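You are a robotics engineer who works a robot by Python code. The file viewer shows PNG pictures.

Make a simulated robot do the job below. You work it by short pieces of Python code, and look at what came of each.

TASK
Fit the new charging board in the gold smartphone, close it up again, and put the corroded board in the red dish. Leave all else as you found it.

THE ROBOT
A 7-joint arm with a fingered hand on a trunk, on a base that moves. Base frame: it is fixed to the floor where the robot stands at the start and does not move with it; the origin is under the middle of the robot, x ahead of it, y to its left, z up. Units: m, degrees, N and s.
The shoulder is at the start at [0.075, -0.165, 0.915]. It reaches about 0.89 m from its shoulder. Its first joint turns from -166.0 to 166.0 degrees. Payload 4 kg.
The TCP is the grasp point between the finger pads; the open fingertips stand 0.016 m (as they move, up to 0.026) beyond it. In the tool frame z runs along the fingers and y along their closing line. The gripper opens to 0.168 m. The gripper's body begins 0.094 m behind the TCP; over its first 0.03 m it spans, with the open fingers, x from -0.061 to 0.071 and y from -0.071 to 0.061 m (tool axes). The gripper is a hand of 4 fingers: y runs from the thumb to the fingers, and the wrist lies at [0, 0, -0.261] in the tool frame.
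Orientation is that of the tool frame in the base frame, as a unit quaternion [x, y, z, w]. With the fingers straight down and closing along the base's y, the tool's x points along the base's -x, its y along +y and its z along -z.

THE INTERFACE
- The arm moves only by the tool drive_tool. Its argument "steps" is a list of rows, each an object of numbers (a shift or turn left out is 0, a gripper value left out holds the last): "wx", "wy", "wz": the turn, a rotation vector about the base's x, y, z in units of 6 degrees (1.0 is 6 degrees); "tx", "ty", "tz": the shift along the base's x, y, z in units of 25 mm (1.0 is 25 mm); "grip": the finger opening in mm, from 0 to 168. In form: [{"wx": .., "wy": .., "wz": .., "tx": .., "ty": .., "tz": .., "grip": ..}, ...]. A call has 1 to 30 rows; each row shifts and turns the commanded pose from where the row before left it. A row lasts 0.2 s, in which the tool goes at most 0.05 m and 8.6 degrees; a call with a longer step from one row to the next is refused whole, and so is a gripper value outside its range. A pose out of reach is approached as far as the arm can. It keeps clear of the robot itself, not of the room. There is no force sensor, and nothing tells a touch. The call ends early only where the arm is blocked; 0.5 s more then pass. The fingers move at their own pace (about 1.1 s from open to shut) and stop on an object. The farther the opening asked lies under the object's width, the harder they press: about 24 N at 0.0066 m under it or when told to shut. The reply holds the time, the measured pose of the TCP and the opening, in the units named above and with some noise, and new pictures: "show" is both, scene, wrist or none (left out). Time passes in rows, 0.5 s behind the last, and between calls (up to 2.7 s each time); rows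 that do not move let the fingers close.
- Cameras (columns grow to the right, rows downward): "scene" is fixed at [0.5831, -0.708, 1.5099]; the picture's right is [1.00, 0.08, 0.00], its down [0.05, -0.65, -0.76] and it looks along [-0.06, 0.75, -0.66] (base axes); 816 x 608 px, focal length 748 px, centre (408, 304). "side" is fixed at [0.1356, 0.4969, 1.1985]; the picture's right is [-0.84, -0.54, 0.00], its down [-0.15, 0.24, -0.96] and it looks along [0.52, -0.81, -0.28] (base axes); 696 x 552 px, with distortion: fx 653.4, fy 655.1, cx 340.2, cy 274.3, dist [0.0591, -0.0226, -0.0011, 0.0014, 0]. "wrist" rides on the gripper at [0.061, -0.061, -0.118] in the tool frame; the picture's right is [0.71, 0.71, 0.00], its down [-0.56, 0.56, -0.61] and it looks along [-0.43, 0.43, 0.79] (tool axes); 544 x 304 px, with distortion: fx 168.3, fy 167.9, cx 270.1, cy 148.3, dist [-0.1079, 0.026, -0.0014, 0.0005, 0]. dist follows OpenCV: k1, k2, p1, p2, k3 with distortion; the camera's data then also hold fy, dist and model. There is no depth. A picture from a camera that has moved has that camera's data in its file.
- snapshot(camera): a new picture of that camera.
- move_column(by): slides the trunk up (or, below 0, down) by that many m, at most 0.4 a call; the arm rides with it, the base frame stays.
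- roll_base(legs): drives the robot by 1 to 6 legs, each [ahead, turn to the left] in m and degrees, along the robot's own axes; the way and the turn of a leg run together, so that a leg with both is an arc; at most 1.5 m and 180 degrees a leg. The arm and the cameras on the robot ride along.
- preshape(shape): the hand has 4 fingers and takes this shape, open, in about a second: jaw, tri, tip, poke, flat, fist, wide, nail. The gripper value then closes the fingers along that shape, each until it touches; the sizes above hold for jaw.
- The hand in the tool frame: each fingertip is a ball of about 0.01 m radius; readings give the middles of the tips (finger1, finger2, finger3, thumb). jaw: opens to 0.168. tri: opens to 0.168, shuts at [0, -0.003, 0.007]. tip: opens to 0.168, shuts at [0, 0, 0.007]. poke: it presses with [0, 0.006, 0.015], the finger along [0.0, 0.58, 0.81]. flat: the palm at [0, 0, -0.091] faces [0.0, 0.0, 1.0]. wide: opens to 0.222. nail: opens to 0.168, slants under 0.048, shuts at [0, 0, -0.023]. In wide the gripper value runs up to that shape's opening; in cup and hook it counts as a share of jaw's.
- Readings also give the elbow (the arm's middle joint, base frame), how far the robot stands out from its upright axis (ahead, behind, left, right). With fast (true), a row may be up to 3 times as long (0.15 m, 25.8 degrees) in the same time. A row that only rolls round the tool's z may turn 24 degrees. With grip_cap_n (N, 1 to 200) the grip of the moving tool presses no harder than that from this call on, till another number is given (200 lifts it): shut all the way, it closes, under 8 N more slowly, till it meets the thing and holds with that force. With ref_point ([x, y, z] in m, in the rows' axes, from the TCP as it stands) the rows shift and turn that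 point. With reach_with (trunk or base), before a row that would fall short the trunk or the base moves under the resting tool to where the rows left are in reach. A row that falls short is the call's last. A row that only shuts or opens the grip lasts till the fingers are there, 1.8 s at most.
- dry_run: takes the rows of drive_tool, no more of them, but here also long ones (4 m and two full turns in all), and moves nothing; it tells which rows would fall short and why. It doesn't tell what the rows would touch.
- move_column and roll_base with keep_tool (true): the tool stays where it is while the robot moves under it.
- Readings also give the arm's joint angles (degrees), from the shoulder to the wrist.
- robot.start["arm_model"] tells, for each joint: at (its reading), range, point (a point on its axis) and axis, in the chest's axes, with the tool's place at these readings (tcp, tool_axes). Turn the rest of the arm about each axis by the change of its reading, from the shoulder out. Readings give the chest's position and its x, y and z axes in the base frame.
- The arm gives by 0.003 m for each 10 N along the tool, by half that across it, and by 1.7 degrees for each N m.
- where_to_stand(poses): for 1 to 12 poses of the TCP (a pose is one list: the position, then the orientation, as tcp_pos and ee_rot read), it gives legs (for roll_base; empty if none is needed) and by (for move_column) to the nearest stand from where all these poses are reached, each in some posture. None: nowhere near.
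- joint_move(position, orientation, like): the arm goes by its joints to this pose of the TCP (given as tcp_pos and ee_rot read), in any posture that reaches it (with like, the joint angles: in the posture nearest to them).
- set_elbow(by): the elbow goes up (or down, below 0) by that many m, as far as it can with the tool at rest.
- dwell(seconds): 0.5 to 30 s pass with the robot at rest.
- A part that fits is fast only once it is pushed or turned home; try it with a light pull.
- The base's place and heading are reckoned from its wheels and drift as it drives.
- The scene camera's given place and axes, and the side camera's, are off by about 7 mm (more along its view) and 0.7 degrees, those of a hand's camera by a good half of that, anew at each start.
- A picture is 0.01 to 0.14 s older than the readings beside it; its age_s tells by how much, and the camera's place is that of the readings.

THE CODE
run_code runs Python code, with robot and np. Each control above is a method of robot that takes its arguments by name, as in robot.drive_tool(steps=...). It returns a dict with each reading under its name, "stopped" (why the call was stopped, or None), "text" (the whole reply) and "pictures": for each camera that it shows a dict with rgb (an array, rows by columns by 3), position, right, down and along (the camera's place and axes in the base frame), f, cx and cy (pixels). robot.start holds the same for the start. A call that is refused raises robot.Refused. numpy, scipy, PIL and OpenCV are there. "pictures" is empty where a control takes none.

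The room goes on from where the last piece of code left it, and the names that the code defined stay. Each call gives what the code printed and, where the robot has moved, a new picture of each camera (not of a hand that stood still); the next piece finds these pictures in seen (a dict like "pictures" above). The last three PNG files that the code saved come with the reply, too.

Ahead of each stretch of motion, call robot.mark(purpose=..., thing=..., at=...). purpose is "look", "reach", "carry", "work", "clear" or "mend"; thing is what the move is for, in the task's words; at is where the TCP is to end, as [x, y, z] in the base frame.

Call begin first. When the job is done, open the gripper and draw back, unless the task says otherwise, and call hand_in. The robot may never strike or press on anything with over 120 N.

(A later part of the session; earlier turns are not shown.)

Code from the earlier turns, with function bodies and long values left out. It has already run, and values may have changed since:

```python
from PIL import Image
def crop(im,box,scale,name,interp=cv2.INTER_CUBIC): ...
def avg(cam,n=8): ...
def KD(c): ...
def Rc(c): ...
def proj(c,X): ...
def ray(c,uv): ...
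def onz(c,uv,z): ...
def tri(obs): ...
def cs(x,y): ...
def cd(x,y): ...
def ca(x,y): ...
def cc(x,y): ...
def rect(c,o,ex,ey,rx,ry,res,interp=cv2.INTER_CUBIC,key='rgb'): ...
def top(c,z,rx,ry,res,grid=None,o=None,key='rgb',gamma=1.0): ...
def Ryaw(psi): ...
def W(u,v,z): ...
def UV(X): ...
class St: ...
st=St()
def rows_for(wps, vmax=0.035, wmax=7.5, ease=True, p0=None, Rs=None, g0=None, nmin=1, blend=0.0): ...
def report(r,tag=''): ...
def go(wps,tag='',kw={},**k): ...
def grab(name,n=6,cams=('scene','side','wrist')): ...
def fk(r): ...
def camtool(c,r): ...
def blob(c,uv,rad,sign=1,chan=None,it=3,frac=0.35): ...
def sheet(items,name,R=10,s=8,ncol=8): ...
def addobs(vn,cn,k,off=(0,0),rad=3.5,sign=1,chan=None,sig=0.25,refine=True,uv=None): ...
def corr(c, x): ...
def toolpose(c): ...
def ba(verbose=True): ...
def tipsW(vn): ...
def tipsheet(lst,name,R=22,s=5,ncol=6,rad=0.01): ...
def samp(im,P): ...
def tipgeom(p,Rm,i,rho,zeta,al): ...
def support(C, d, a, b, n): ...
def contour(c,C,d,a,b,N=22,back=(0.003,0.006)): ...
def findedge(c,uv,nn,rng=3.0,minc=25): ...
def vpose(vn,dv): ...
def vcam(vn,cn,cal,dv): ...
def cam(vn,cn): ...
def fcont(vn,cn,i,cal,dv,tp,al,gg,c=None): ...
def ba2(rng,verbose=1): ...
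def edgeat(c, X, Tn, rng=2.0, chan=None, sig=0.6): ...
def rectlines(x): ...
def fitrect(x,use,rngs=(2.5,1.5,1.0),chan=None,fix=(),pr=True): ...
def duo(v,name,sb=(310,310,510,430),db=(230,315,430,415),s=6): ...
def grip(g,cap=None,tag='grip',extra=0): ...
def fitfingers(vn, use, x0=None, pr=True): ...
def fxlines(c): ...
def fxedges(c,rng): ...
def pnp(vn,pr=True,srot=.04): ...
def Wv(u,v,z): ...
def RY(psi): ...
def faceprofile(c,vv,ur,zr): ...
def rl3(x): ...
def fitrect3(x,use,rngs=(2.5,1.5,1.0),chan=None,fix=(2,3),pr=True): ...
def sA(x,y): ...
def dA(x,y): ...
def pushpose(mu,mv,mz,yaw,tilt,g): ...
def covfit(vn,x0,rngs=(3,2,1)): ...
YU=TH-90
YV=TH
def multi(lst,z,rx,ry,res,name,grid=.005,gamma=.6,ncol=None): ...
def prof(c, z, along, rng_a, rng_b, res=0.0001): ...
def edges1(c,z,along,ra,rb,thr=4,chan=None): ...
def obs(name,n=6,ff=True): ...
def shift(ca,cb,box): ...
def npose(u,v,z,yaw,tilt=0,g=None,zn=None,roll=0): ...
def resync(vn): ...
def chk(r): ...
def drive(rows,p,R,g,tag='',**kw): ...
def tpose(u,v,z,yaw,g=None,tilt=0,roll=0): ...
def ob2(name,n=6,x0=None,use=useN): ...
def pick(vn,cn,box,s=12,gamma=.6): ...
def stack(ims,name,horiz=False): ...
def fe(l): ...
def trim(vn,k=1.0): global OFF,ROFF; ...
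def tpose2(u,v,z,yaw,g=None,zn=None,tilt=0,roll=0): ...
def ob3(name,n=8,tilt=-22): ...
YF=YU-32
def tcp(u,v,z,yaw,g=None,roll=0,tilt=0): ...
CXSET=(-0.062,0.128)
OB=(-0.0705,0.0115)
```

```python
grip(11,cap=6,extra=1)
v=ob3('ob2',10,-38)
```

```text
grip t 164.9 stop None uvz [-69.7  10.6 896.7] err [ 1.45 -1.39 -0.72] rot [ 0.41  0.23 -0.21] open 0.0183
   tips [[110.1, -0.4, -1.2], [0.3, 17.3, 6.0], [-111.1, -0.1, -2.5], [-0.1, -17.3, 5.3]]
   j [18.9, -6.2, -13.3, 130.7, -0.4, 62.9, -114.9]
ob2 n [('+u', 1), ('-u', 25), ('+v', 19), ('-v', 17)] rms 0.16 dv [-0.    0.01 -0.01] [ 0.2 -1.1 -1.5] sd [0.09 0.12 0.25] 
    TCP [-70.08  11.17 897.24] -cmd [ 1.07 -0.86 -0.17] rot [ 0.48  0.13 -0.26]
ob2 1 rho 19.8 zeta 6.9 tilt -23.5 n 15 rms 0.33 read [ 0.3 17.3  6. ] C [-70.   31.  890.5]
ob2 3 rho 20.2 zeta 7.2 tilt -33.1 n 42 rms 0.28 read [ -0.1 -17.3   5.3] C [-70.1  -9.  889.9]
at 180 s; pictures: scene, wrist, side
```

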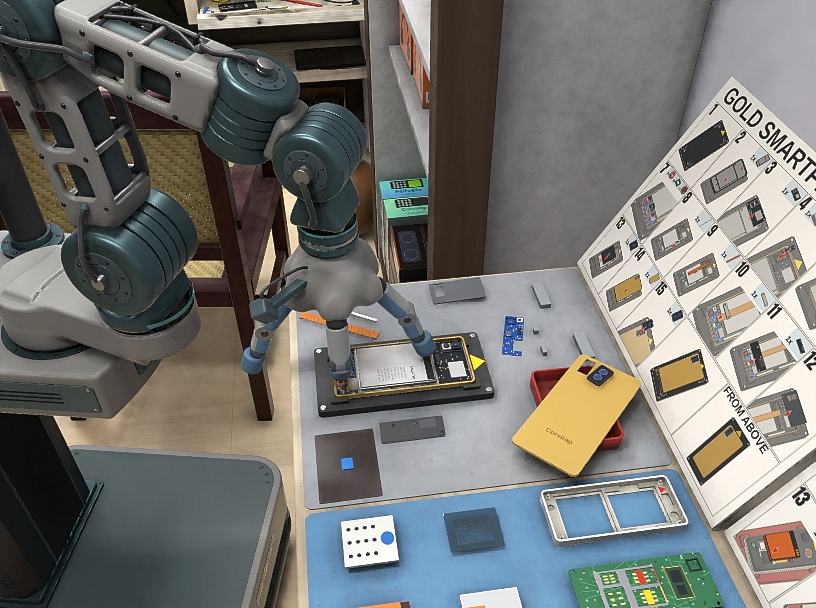

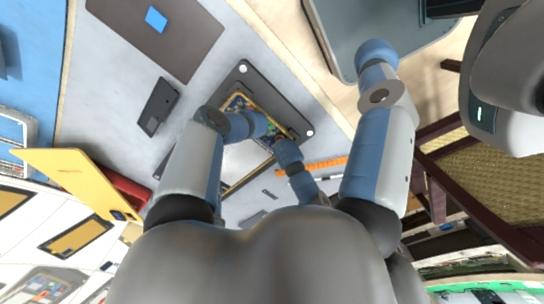

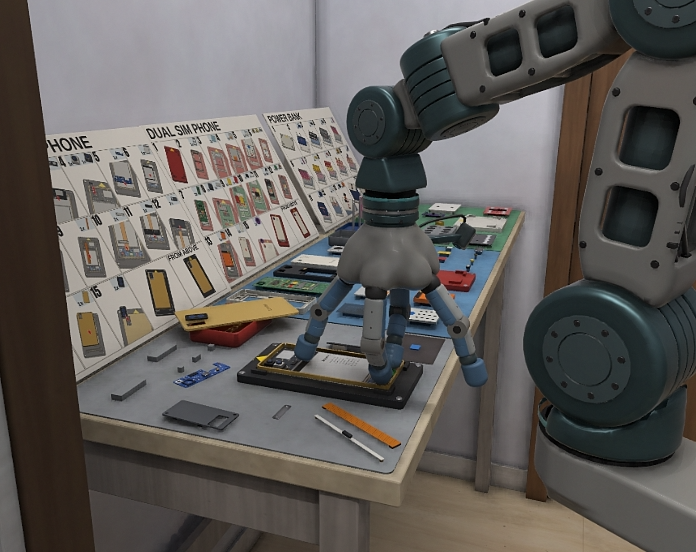

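```python
Image.fromarray(np.vstack([np.hstack([pick(v,'wrist',(235,95,305,165),12,gamma=.6) for v in ('ob1','ob2')]),np.hstack([pick(v,'side',(350,345,420,395),12,gamma=.6) for v in ('ob1','ob2')])])).save('e.png')
Image.fromarray(np.hstack([pick(v,'scene',(315,340,375,405),14,gamma=.6) for v in ('ob1','ob2')])).save('f.png')
```

```text
at 180 s; pictures: e.png, f.png
```

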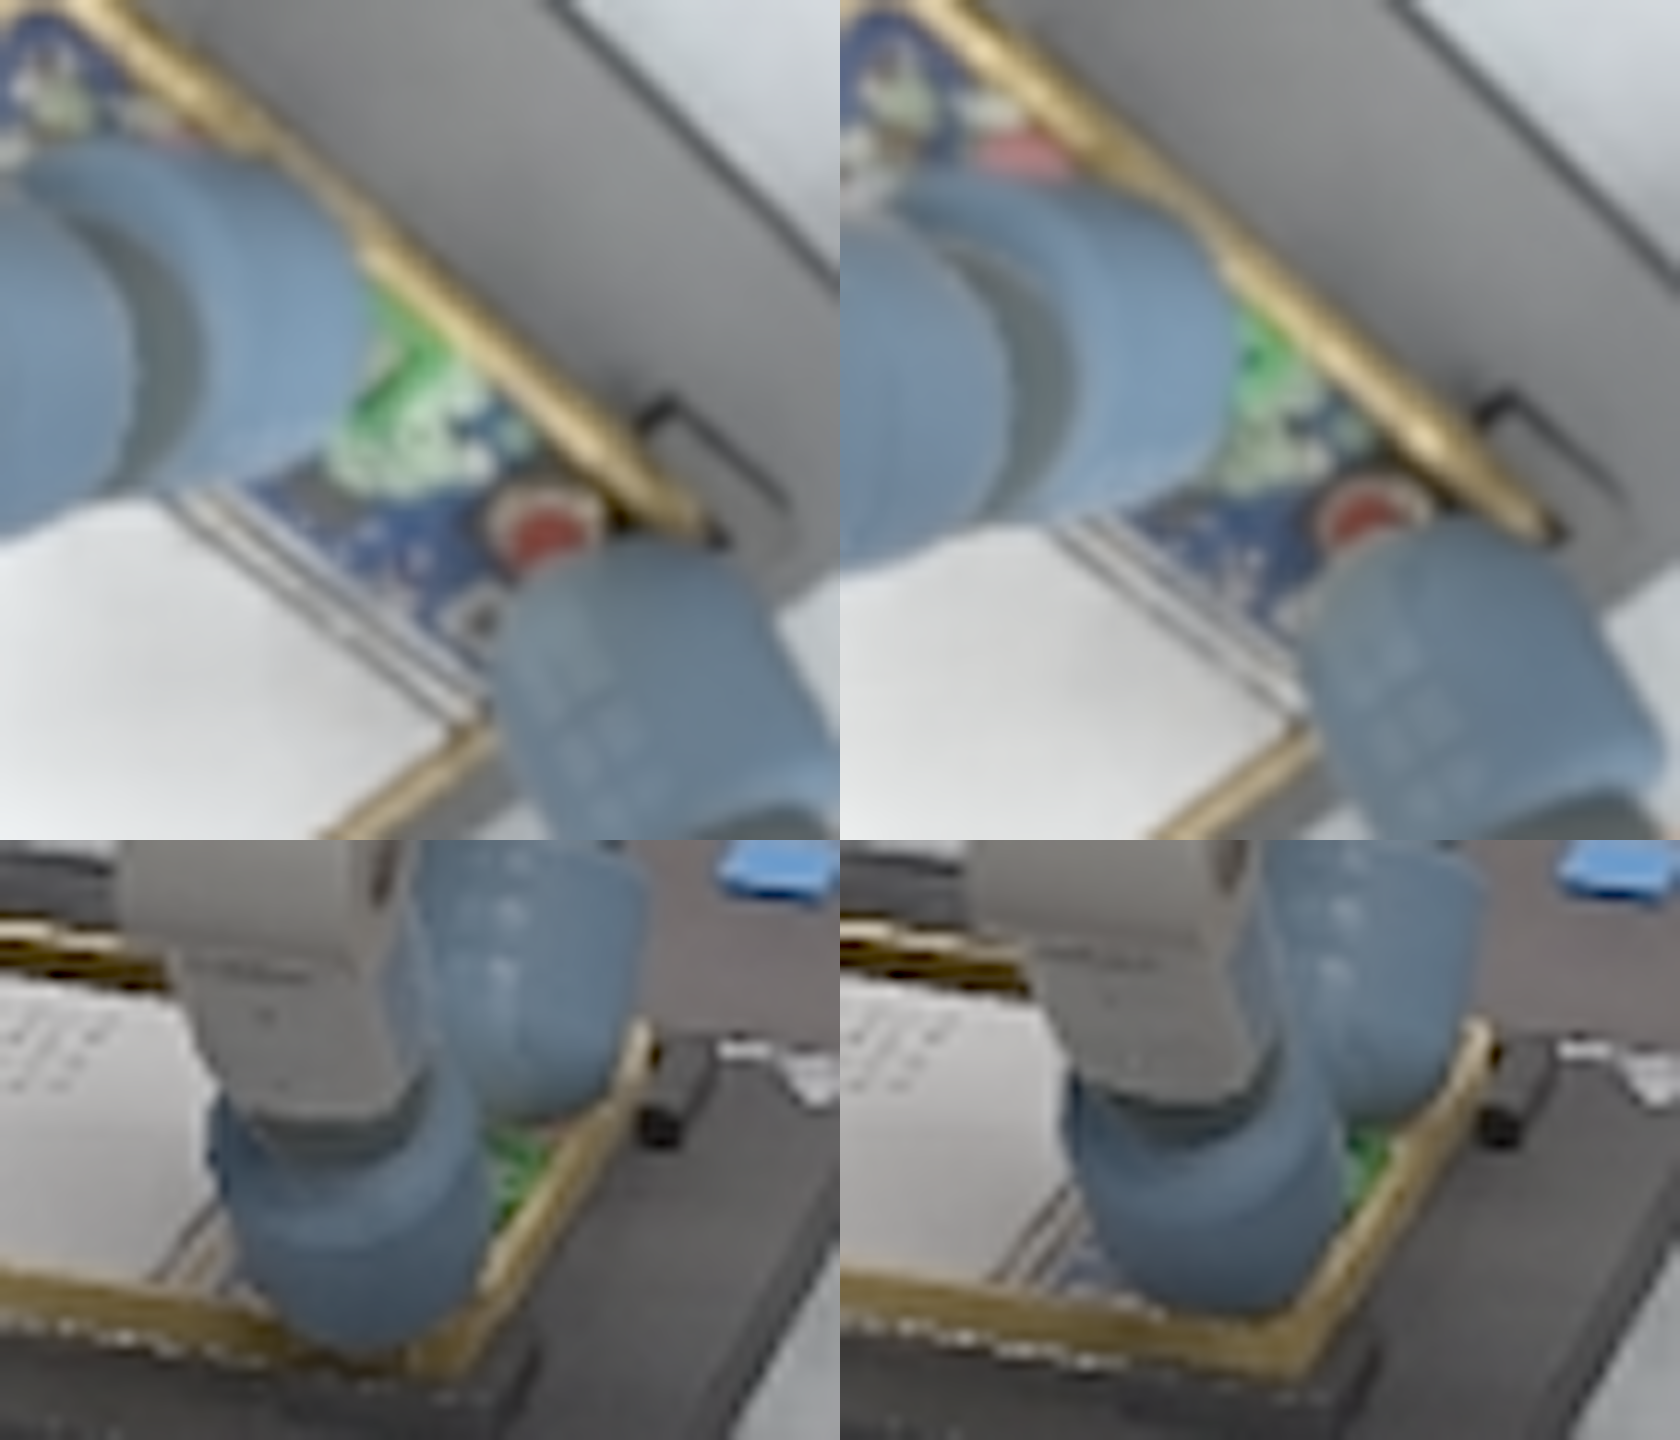

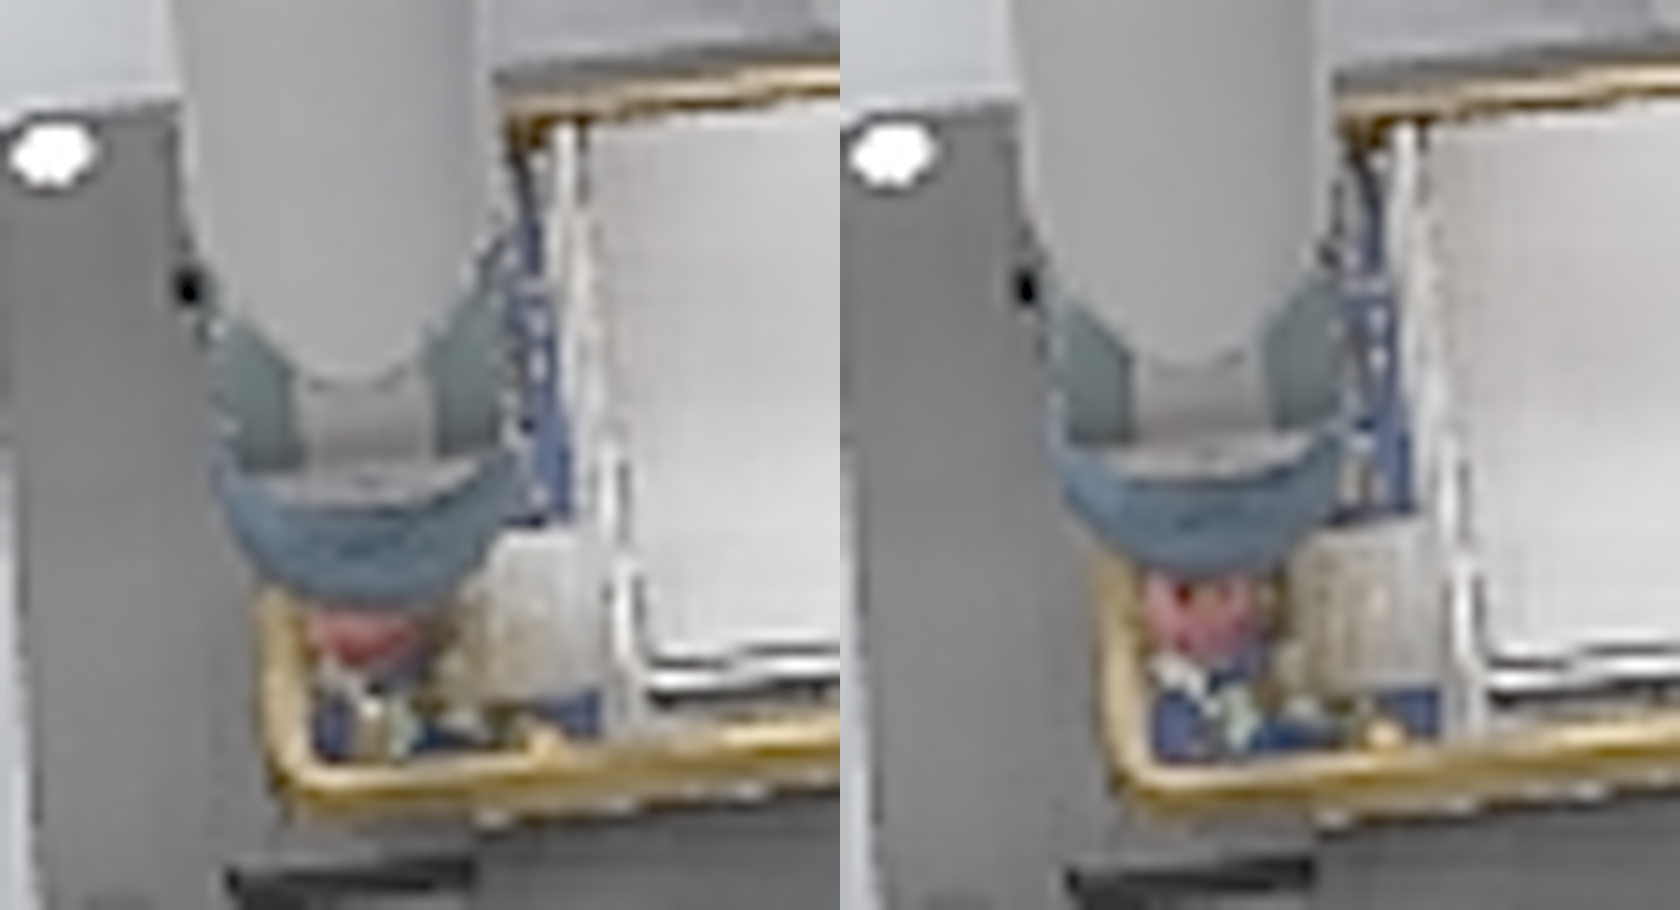

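```python
robot.mark(purpose='carry',thing='corroded charging board',at=list(tcp(0.0,0.0112,0.901,YV)[0]))
go([(st.p+np.array([0,0,0.0055]),None,None)],'lift',nmin=5)
v=ob3('ob3',6,-38)
Image.fromarray(np.hstack([pick('ob3','wrist',(235,95,305,165),12,gamma=.6),pick('ob3','side',(350,340,420,395),12,gamma=.6)])[:, :] if False else pick('ob3','wrist',(225,85,305,165),11,gamma=.6)).save('e.png')
stack([pick('ob3','scene',(315,340,375,405),14,gamma=.6),pick('ob3','side',(350,335,420,395),14,gamma=.6)],'f.png',horiz=True)
```

```text
lift t 182.3 stop None uvz [-70.   10.9 901.7] err [ 1.1  -1.1  -1.22] rot [ 0.3   0.21 -0.21] open 0.0137
   tips [[118.7, 0.3, -8.6], [-0.1, 11.3, 3.8], [-118.4, -0.2, -8.0], [-0.8, -12.9, 5.2]]
   j [18.8, -6.3, -13.9, 130.0, -0.3, 64.0, -114.8]
ob3 n [('+u', 1), ('-u', 25), ('+v', 21), ('-v', 23)] rms 0.07 dv [-0.   -0.01  0.01] [ 1.  -0.9  0.5] sd [0.09 0.1  0.24] 
    TCP [-70.23  11.6  902.37] -cmd [ 0.91 -0.43 -0.54] rot [ 0.2   0.14 -0.34]
ob3 1 rho 12.9 zeta 8.3 tilt -40.0 n 7 rms 0.12 read [-0.1 11.3  3.8] C [-70.2  24.6 894.1]
ob3 3 rho 15.1 zeta 6.1 tilt -27.2 n 29 rms 0.25 read [ -0.8 -12.9   5.2] C [-70.3  -3.5 896.2]
at 182 s; pictures: scene, wrist, side, e.png, f.png
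```

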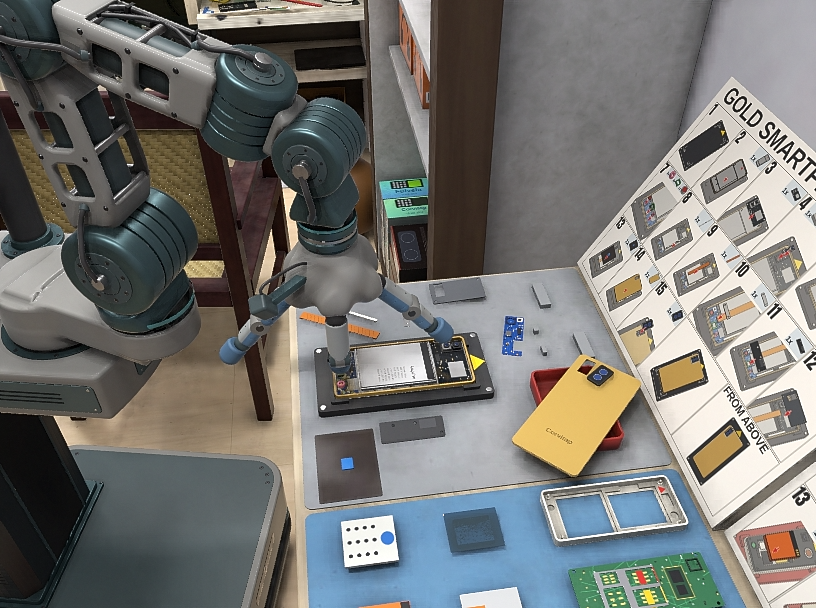

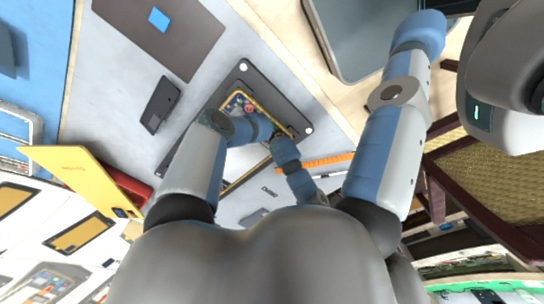

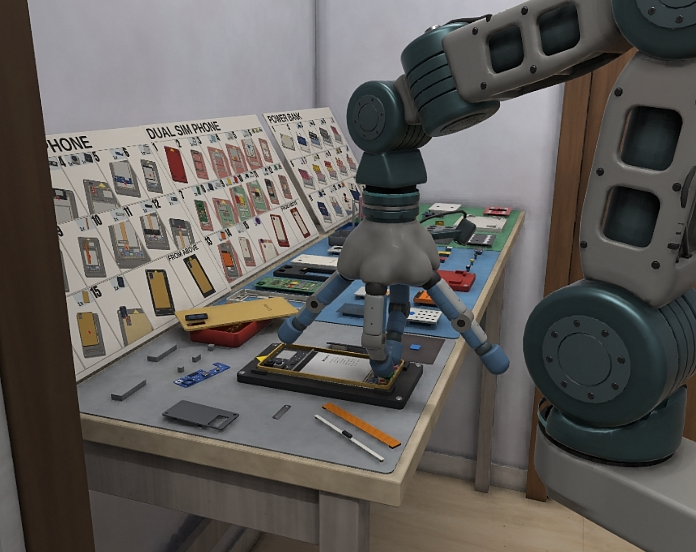

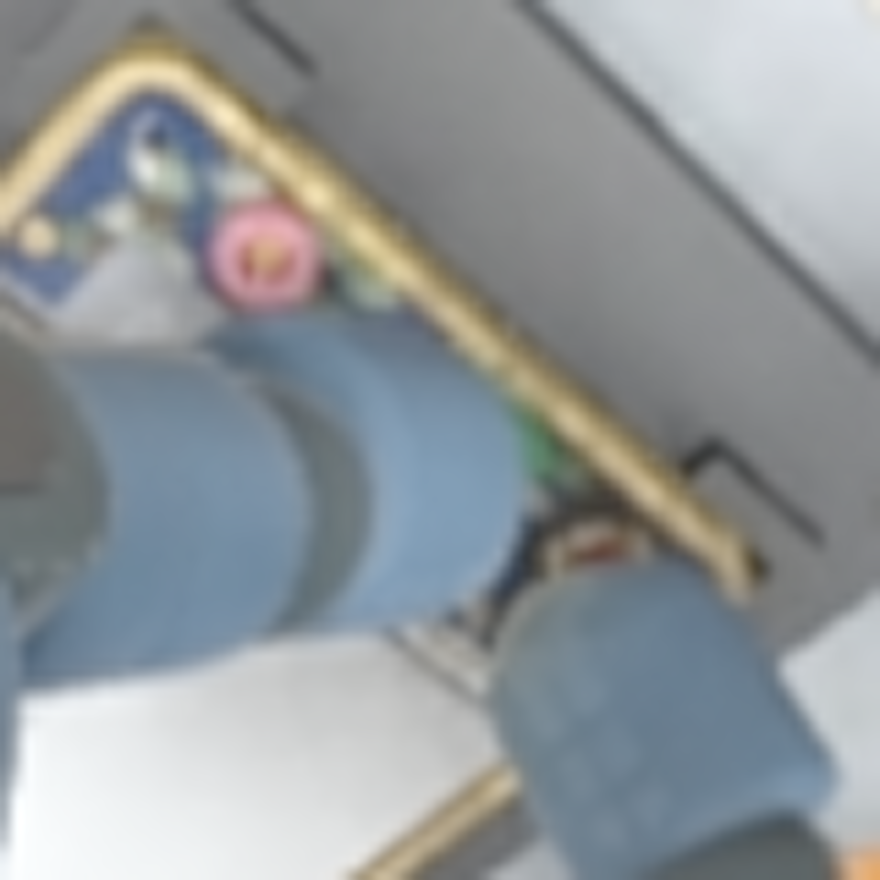

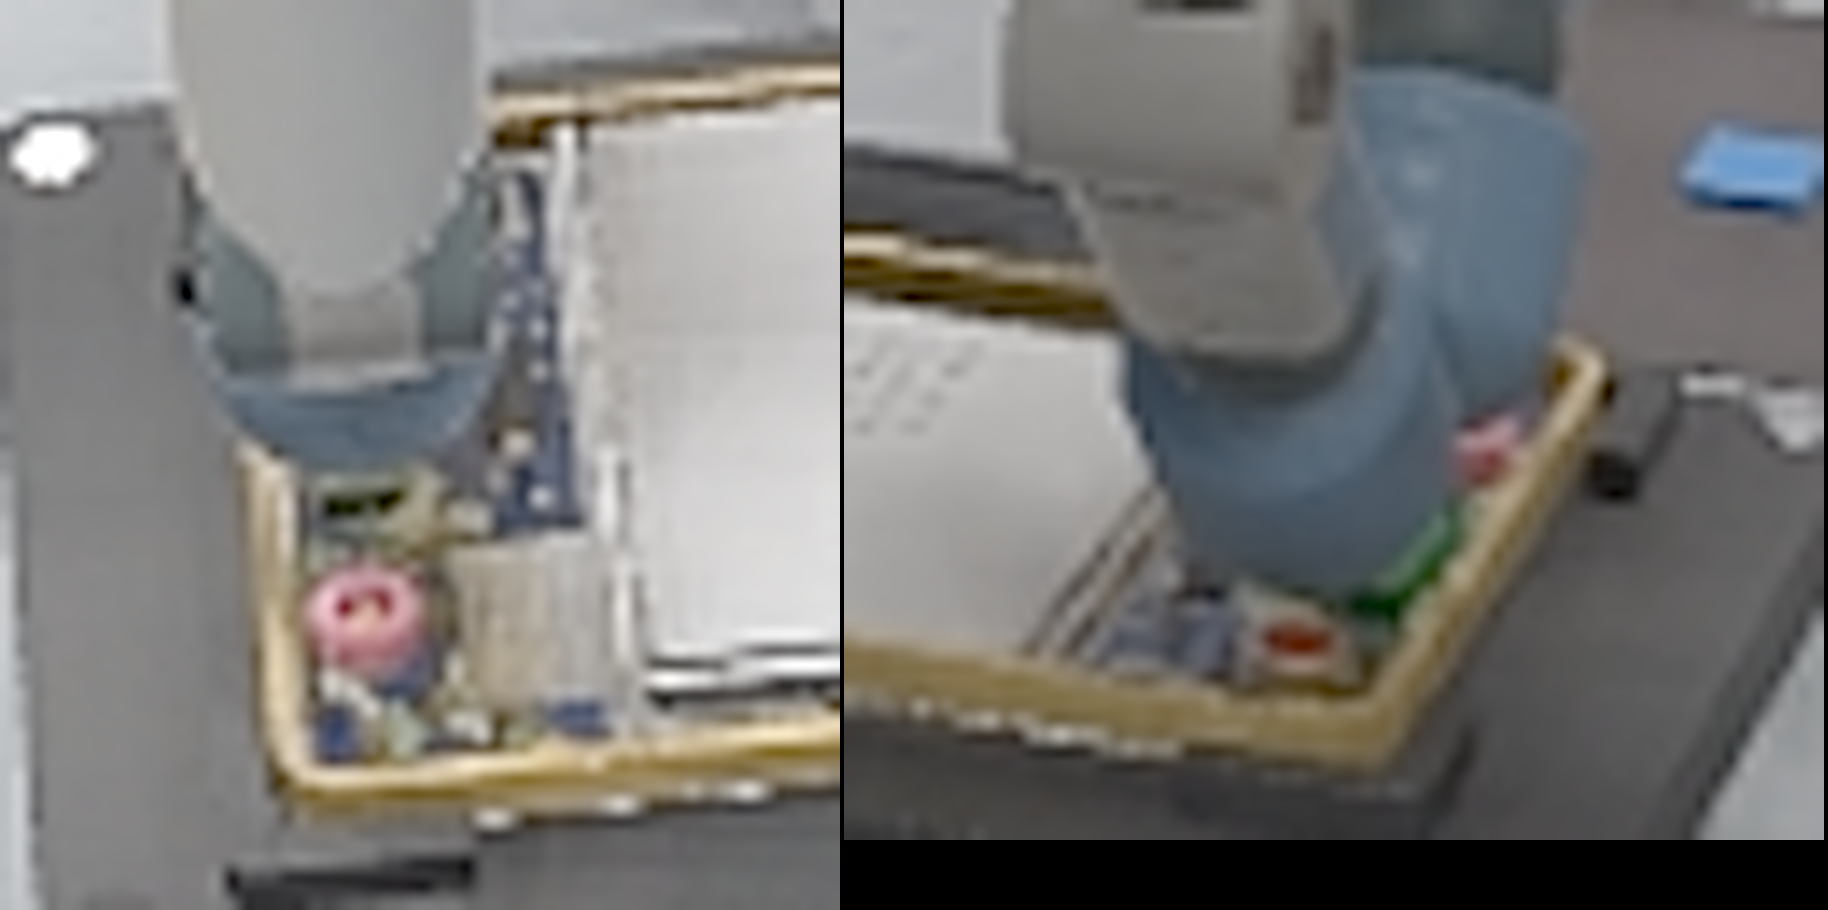

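```python
v=grab('ob3b',12); pnp('ob3b')
stack([pick('ob3b','wrist',(235,95,305,165),13,gamma=.55),pick('ob3b','side',(360,345,410,392),19,gamma=.55)],'e.png',horiz=True)
multi([('ob3b','wrist'),('ob3b','scene'),('ob3b','side'),('cx3','scene')],0.8785,(-0.082,-0.048),(-0.038,0.038),0.00009,'d.png',gamma=.6)
```

```text
ob3b n [('+u', 1), ('-u', 25), ('+v', 21), ('-v', 23)] rms 0.07 dv [-0.   -0.01  0.01] [ 1.  -0.9  0.5] sd [0.09 0.1  0.24] 
    TCP [-70.23  11.61 902.38] -cmd [ 0.91 -0.43 -0.53] rot [ 0.2   0.14 -0.34]
at 182 s; pictures: e.png, d.png
```

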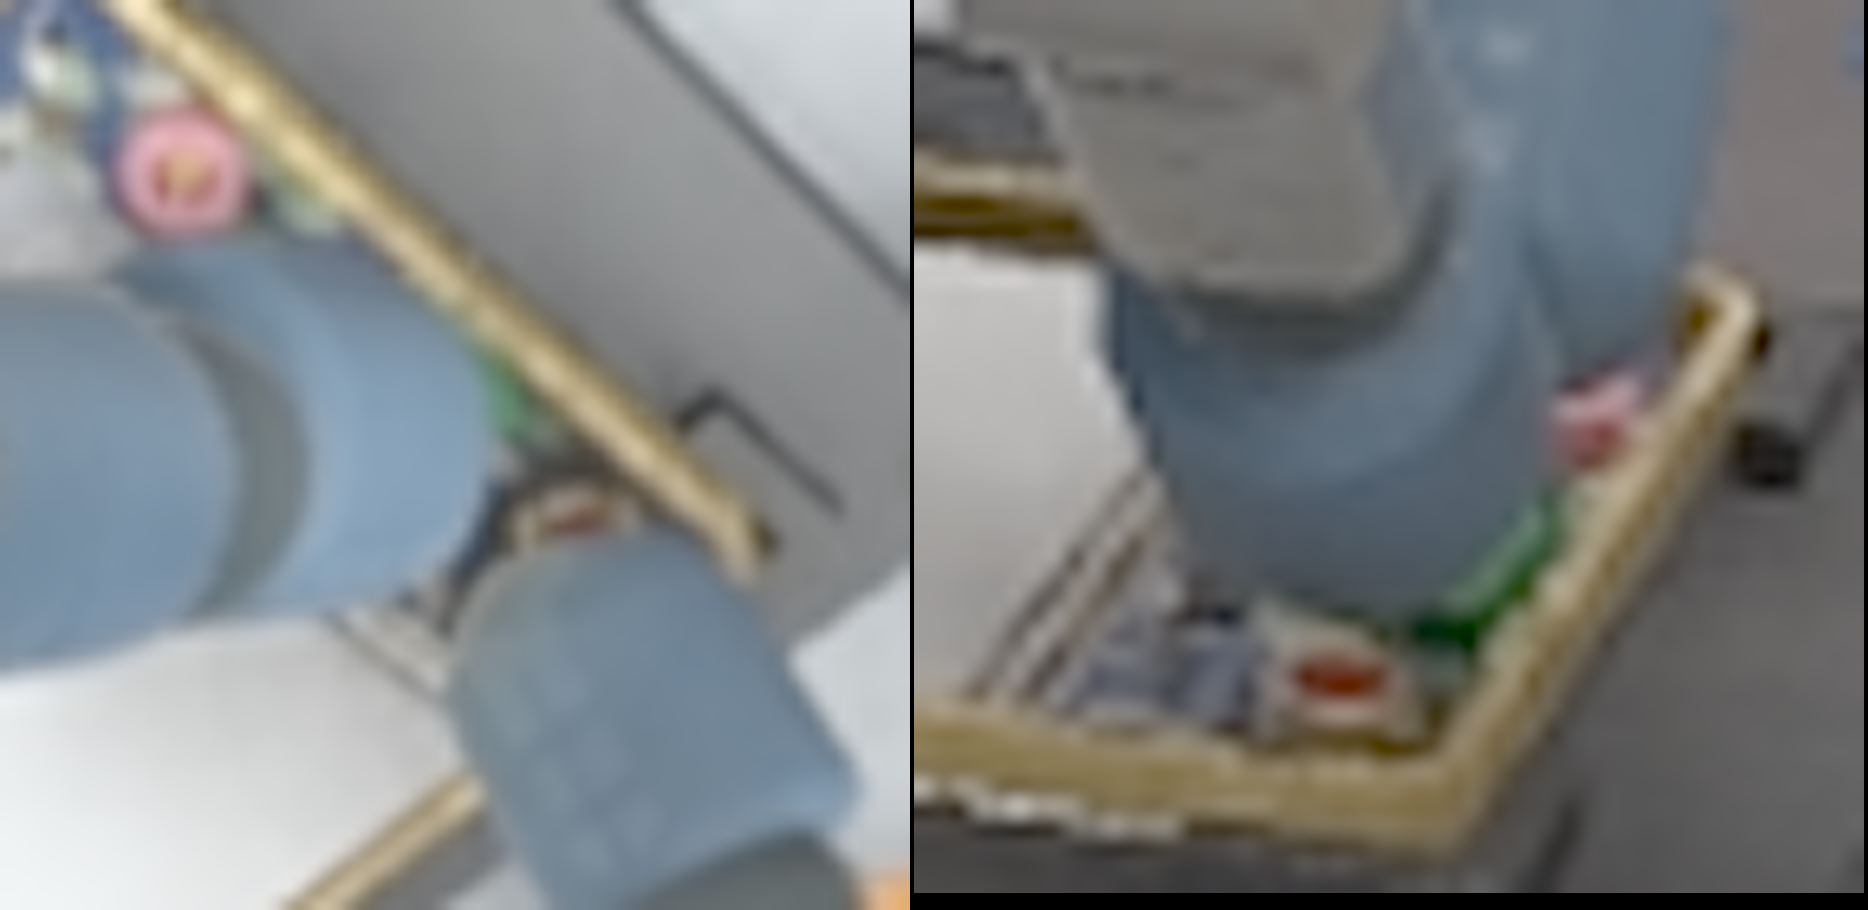

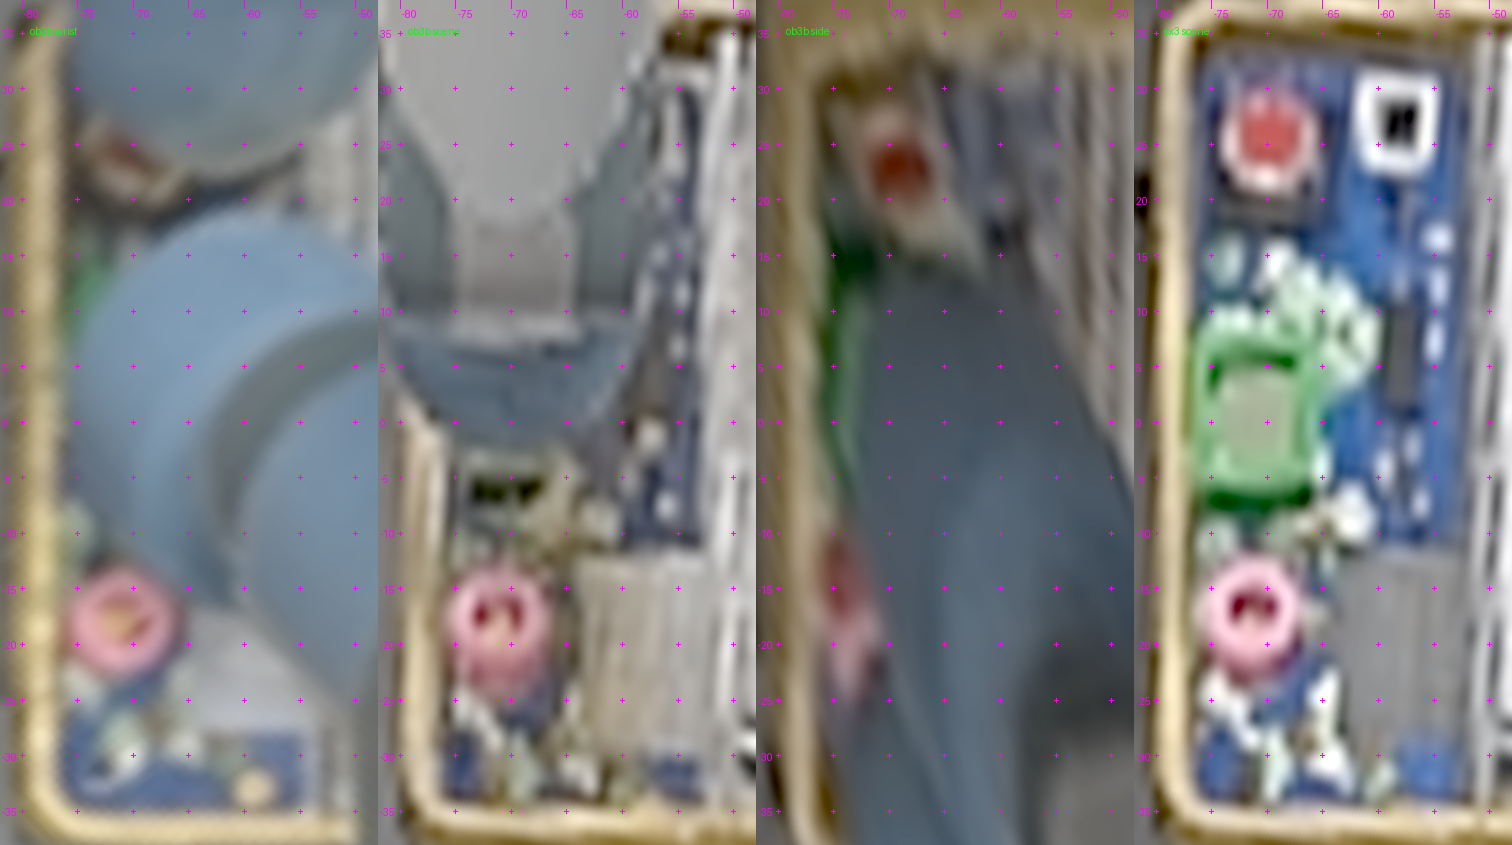

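```python
robot.mark(purpose='mend',thing='green USB seal',at=list(npose(-0.071,0.002,0.881,YU)[0]))
go([tcp(-0.0705,0.010,0.921,YV)],'up',vmax=0.02)
r=robot.preshape(shape='nail'); st.g=168; report(r,'nail')
v=grab('gs0',12); pnp('gs0')
multi([('gs0','wrist'),('gs0','scene'),('gs0','side'),('cx3','scene')],0.8795,(-0.082,-0.048),(-0.038,0.038),0.00009,'d.png',gamma=.6)
stack([pick('gs0','wrist',(235,95,305,165),13,gamma=.7),pick('gs0','side',(360,345,410,392),19,gamma=.55)],'e.png',horiz=True)
```

```text
up t 183.0 stop None uvz [-69.6  10.3 922.6] err [ 1.58 -0.22 -0.12] rot [ 0.3   0.21 -0.21] open 0.0115
   tips [[123.8, 0.4, -13.5], [0.7, 14.7, 6.0], [-123.9, 0.8, -12.7], [0.5, -14.8, 6.4]]
   j [19.1, -6.3, -15.1, 127.1, -0.4, 68.1, -115.0]
nail t 183.9 stop None uvz [-69.6  10.4 922.8] err [ 1.5  -0.1   0.08] rot [ 0.3   0.21 -0.21] open 0.1677
   tips [[123.8, 0.4, -13.5], [0.1, 86.1, 9.6], [-123.9, 0.8, -12.7], [0.0, -87.6, 8.7]]
gs0 n [('-u', 25), ('+v', 25), ('-v', 12)] rms 0.11 dv [-0.  0. -0.] [-0.4 -0.9 -0.5] sd [0.1  0.14 0.29] 
    TCP [-70.31  10.27 921.58] -cmd [ 0.84 -0.26 -1.14] rot [ 0.24  0.06 -0.32]
at 184 s; pictures: scene, wrist, side, d.png, e.png
```

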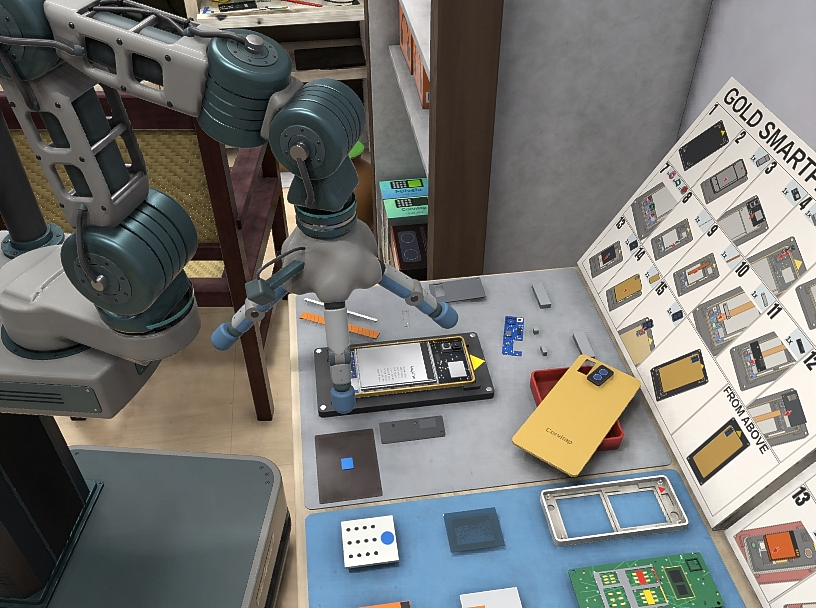

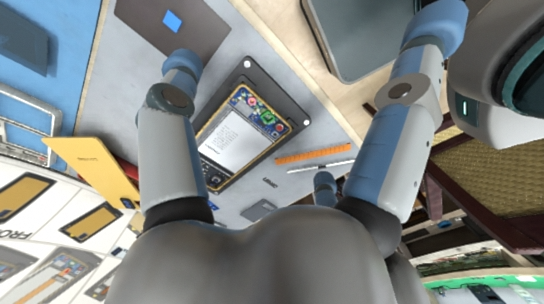

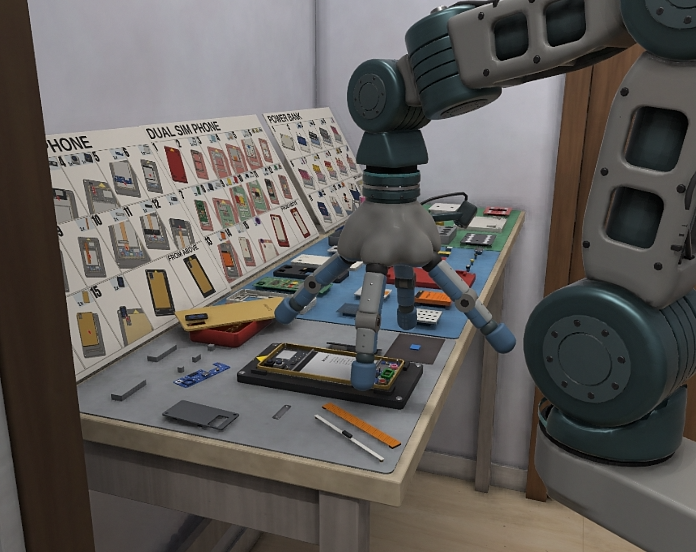

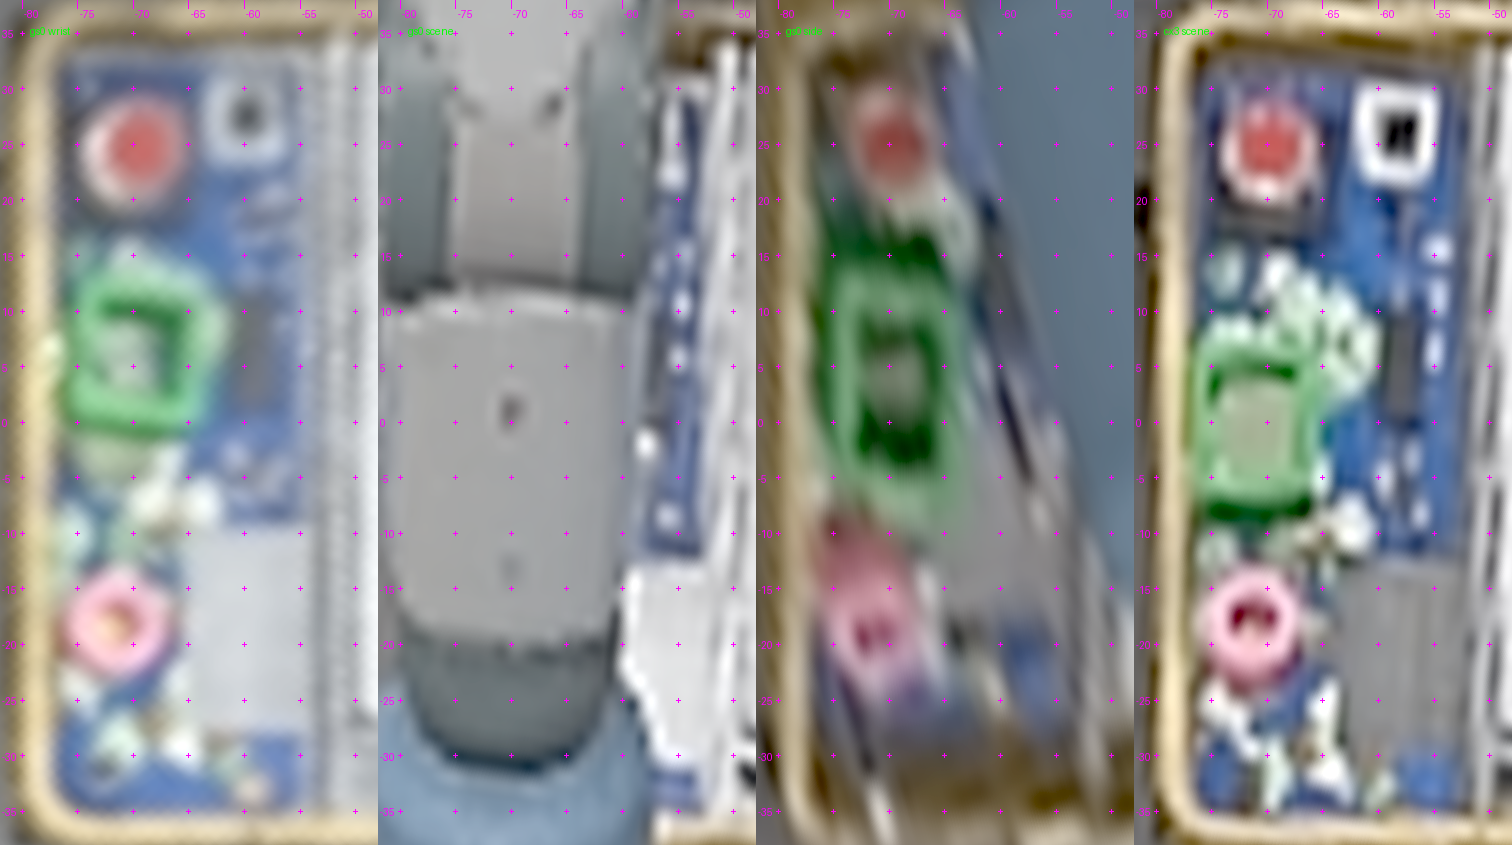

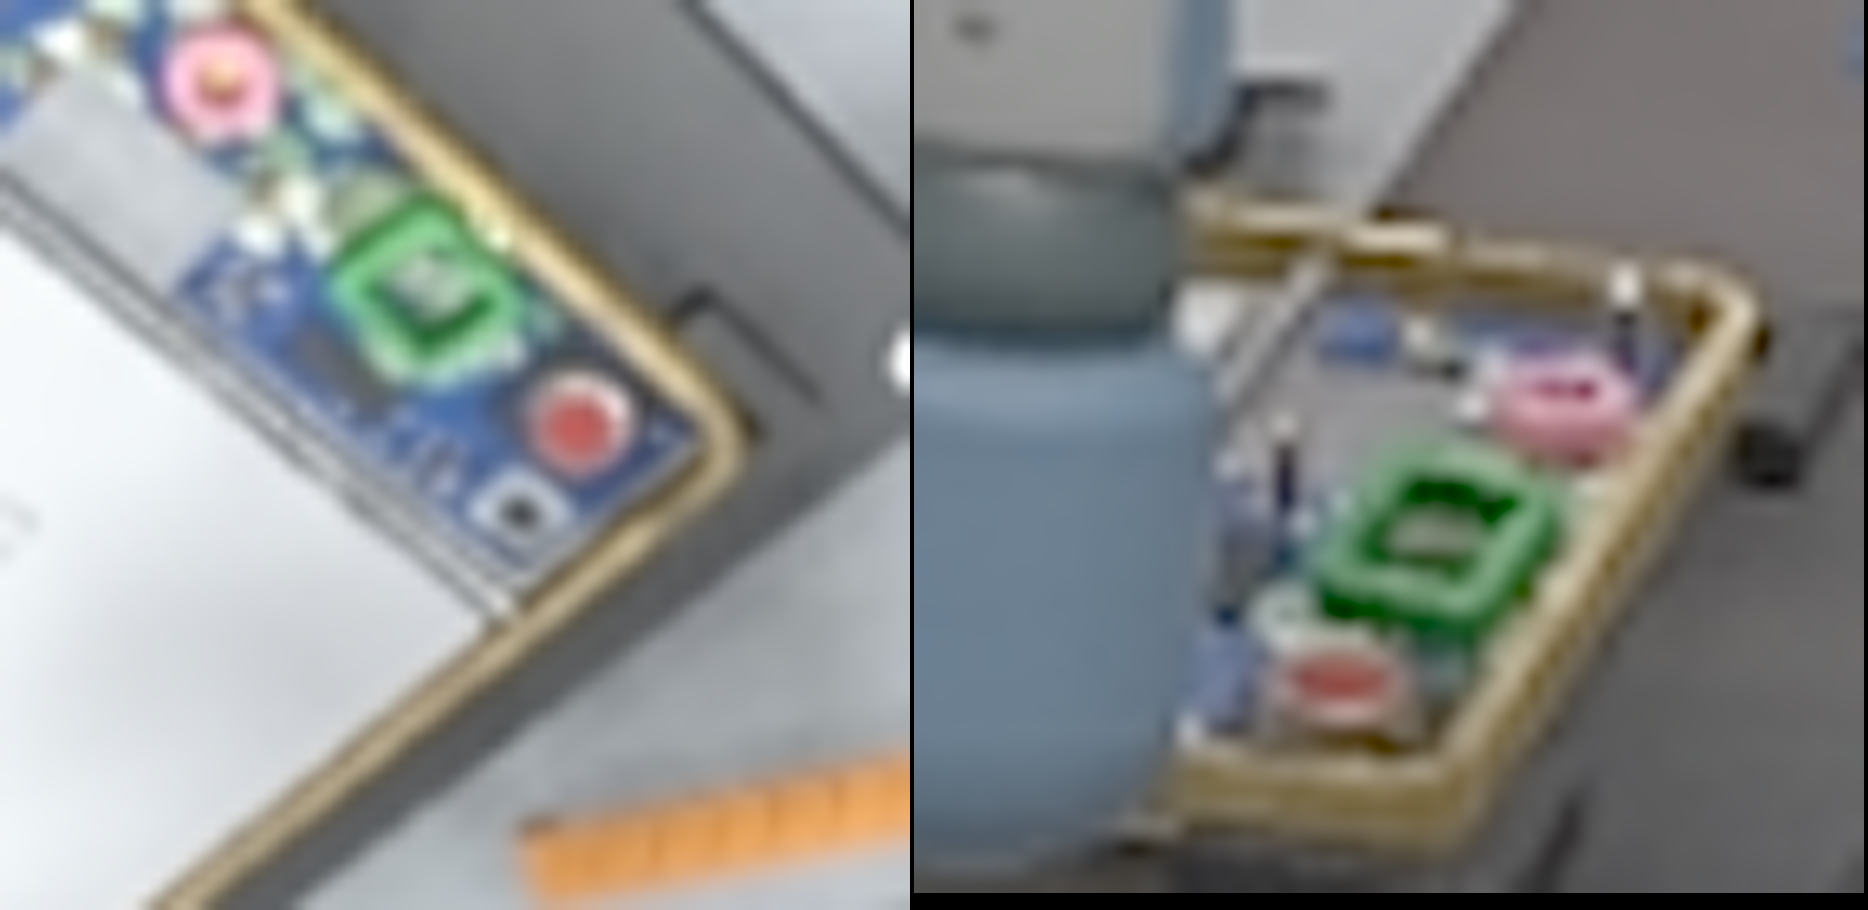

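```python
trim('gs0',0.5)
go([tcp(-0.0695,0.006,0.906,YU,11),npose(-0.0693,0.005,0.889,YU-6,g=11)],'toseal',kw=dict(grip_cap_n=12))
v=ob3('gs1',10,-65)
multi([('gs1','wrist'),('gs1','scene'),('gs1','side')],0.881,(-0.085,-0.048),(-0.02,0.03),0.00007,'d.png',gamma=.6)
```

```text
OFF [-0.74  0.4   1.43] [-0.24 -0.06  0.32]
toseal t 187.4 stop None uvz [-69.9   4.3 877.3] err [ 0.15 -1.06 -0.93] rot [ 0.15  0.3  -0.28] open 0.0119
   tips [[123.7, 0.0, -12.0], [-0.3, 15.0, -24.0], [-122.6, 0.6, -11.9], [0.2, -15.3, -22.9]]
   j [3.9, 19.2, -9.7, 131.8, 0.4, 58.0, -30.3]
gs1 n [('+u', 2), ('-u', 16), ('+v', 14), ('-v', 16)] rms 0.16 dv [ 0.   -0.   -0.01] [-0.7 -0.8 -0.5] sd [0.11 0.11 0.23] 
    TCP [-69.74   5.   876.37] -cmd [ 0.3  -0.39 -1.86] rot [ 0.02  0.32 -0.23]
gs1 1 rho 20.9 zeta 7.6 tilt -110.7 n 4 rms 0.29 read [ -0.3  15.  -24. ] C [-49.    2.8 868.7]
gs1 3 rho 17.9 zeta 7.0 tilt -0.0 n 1 rms 0.00 read [  0.2 -15.3 -22.9] C [-87.6   6.8 869.5]
at 187 s; pictures: scene, wrist, side, d.png
```

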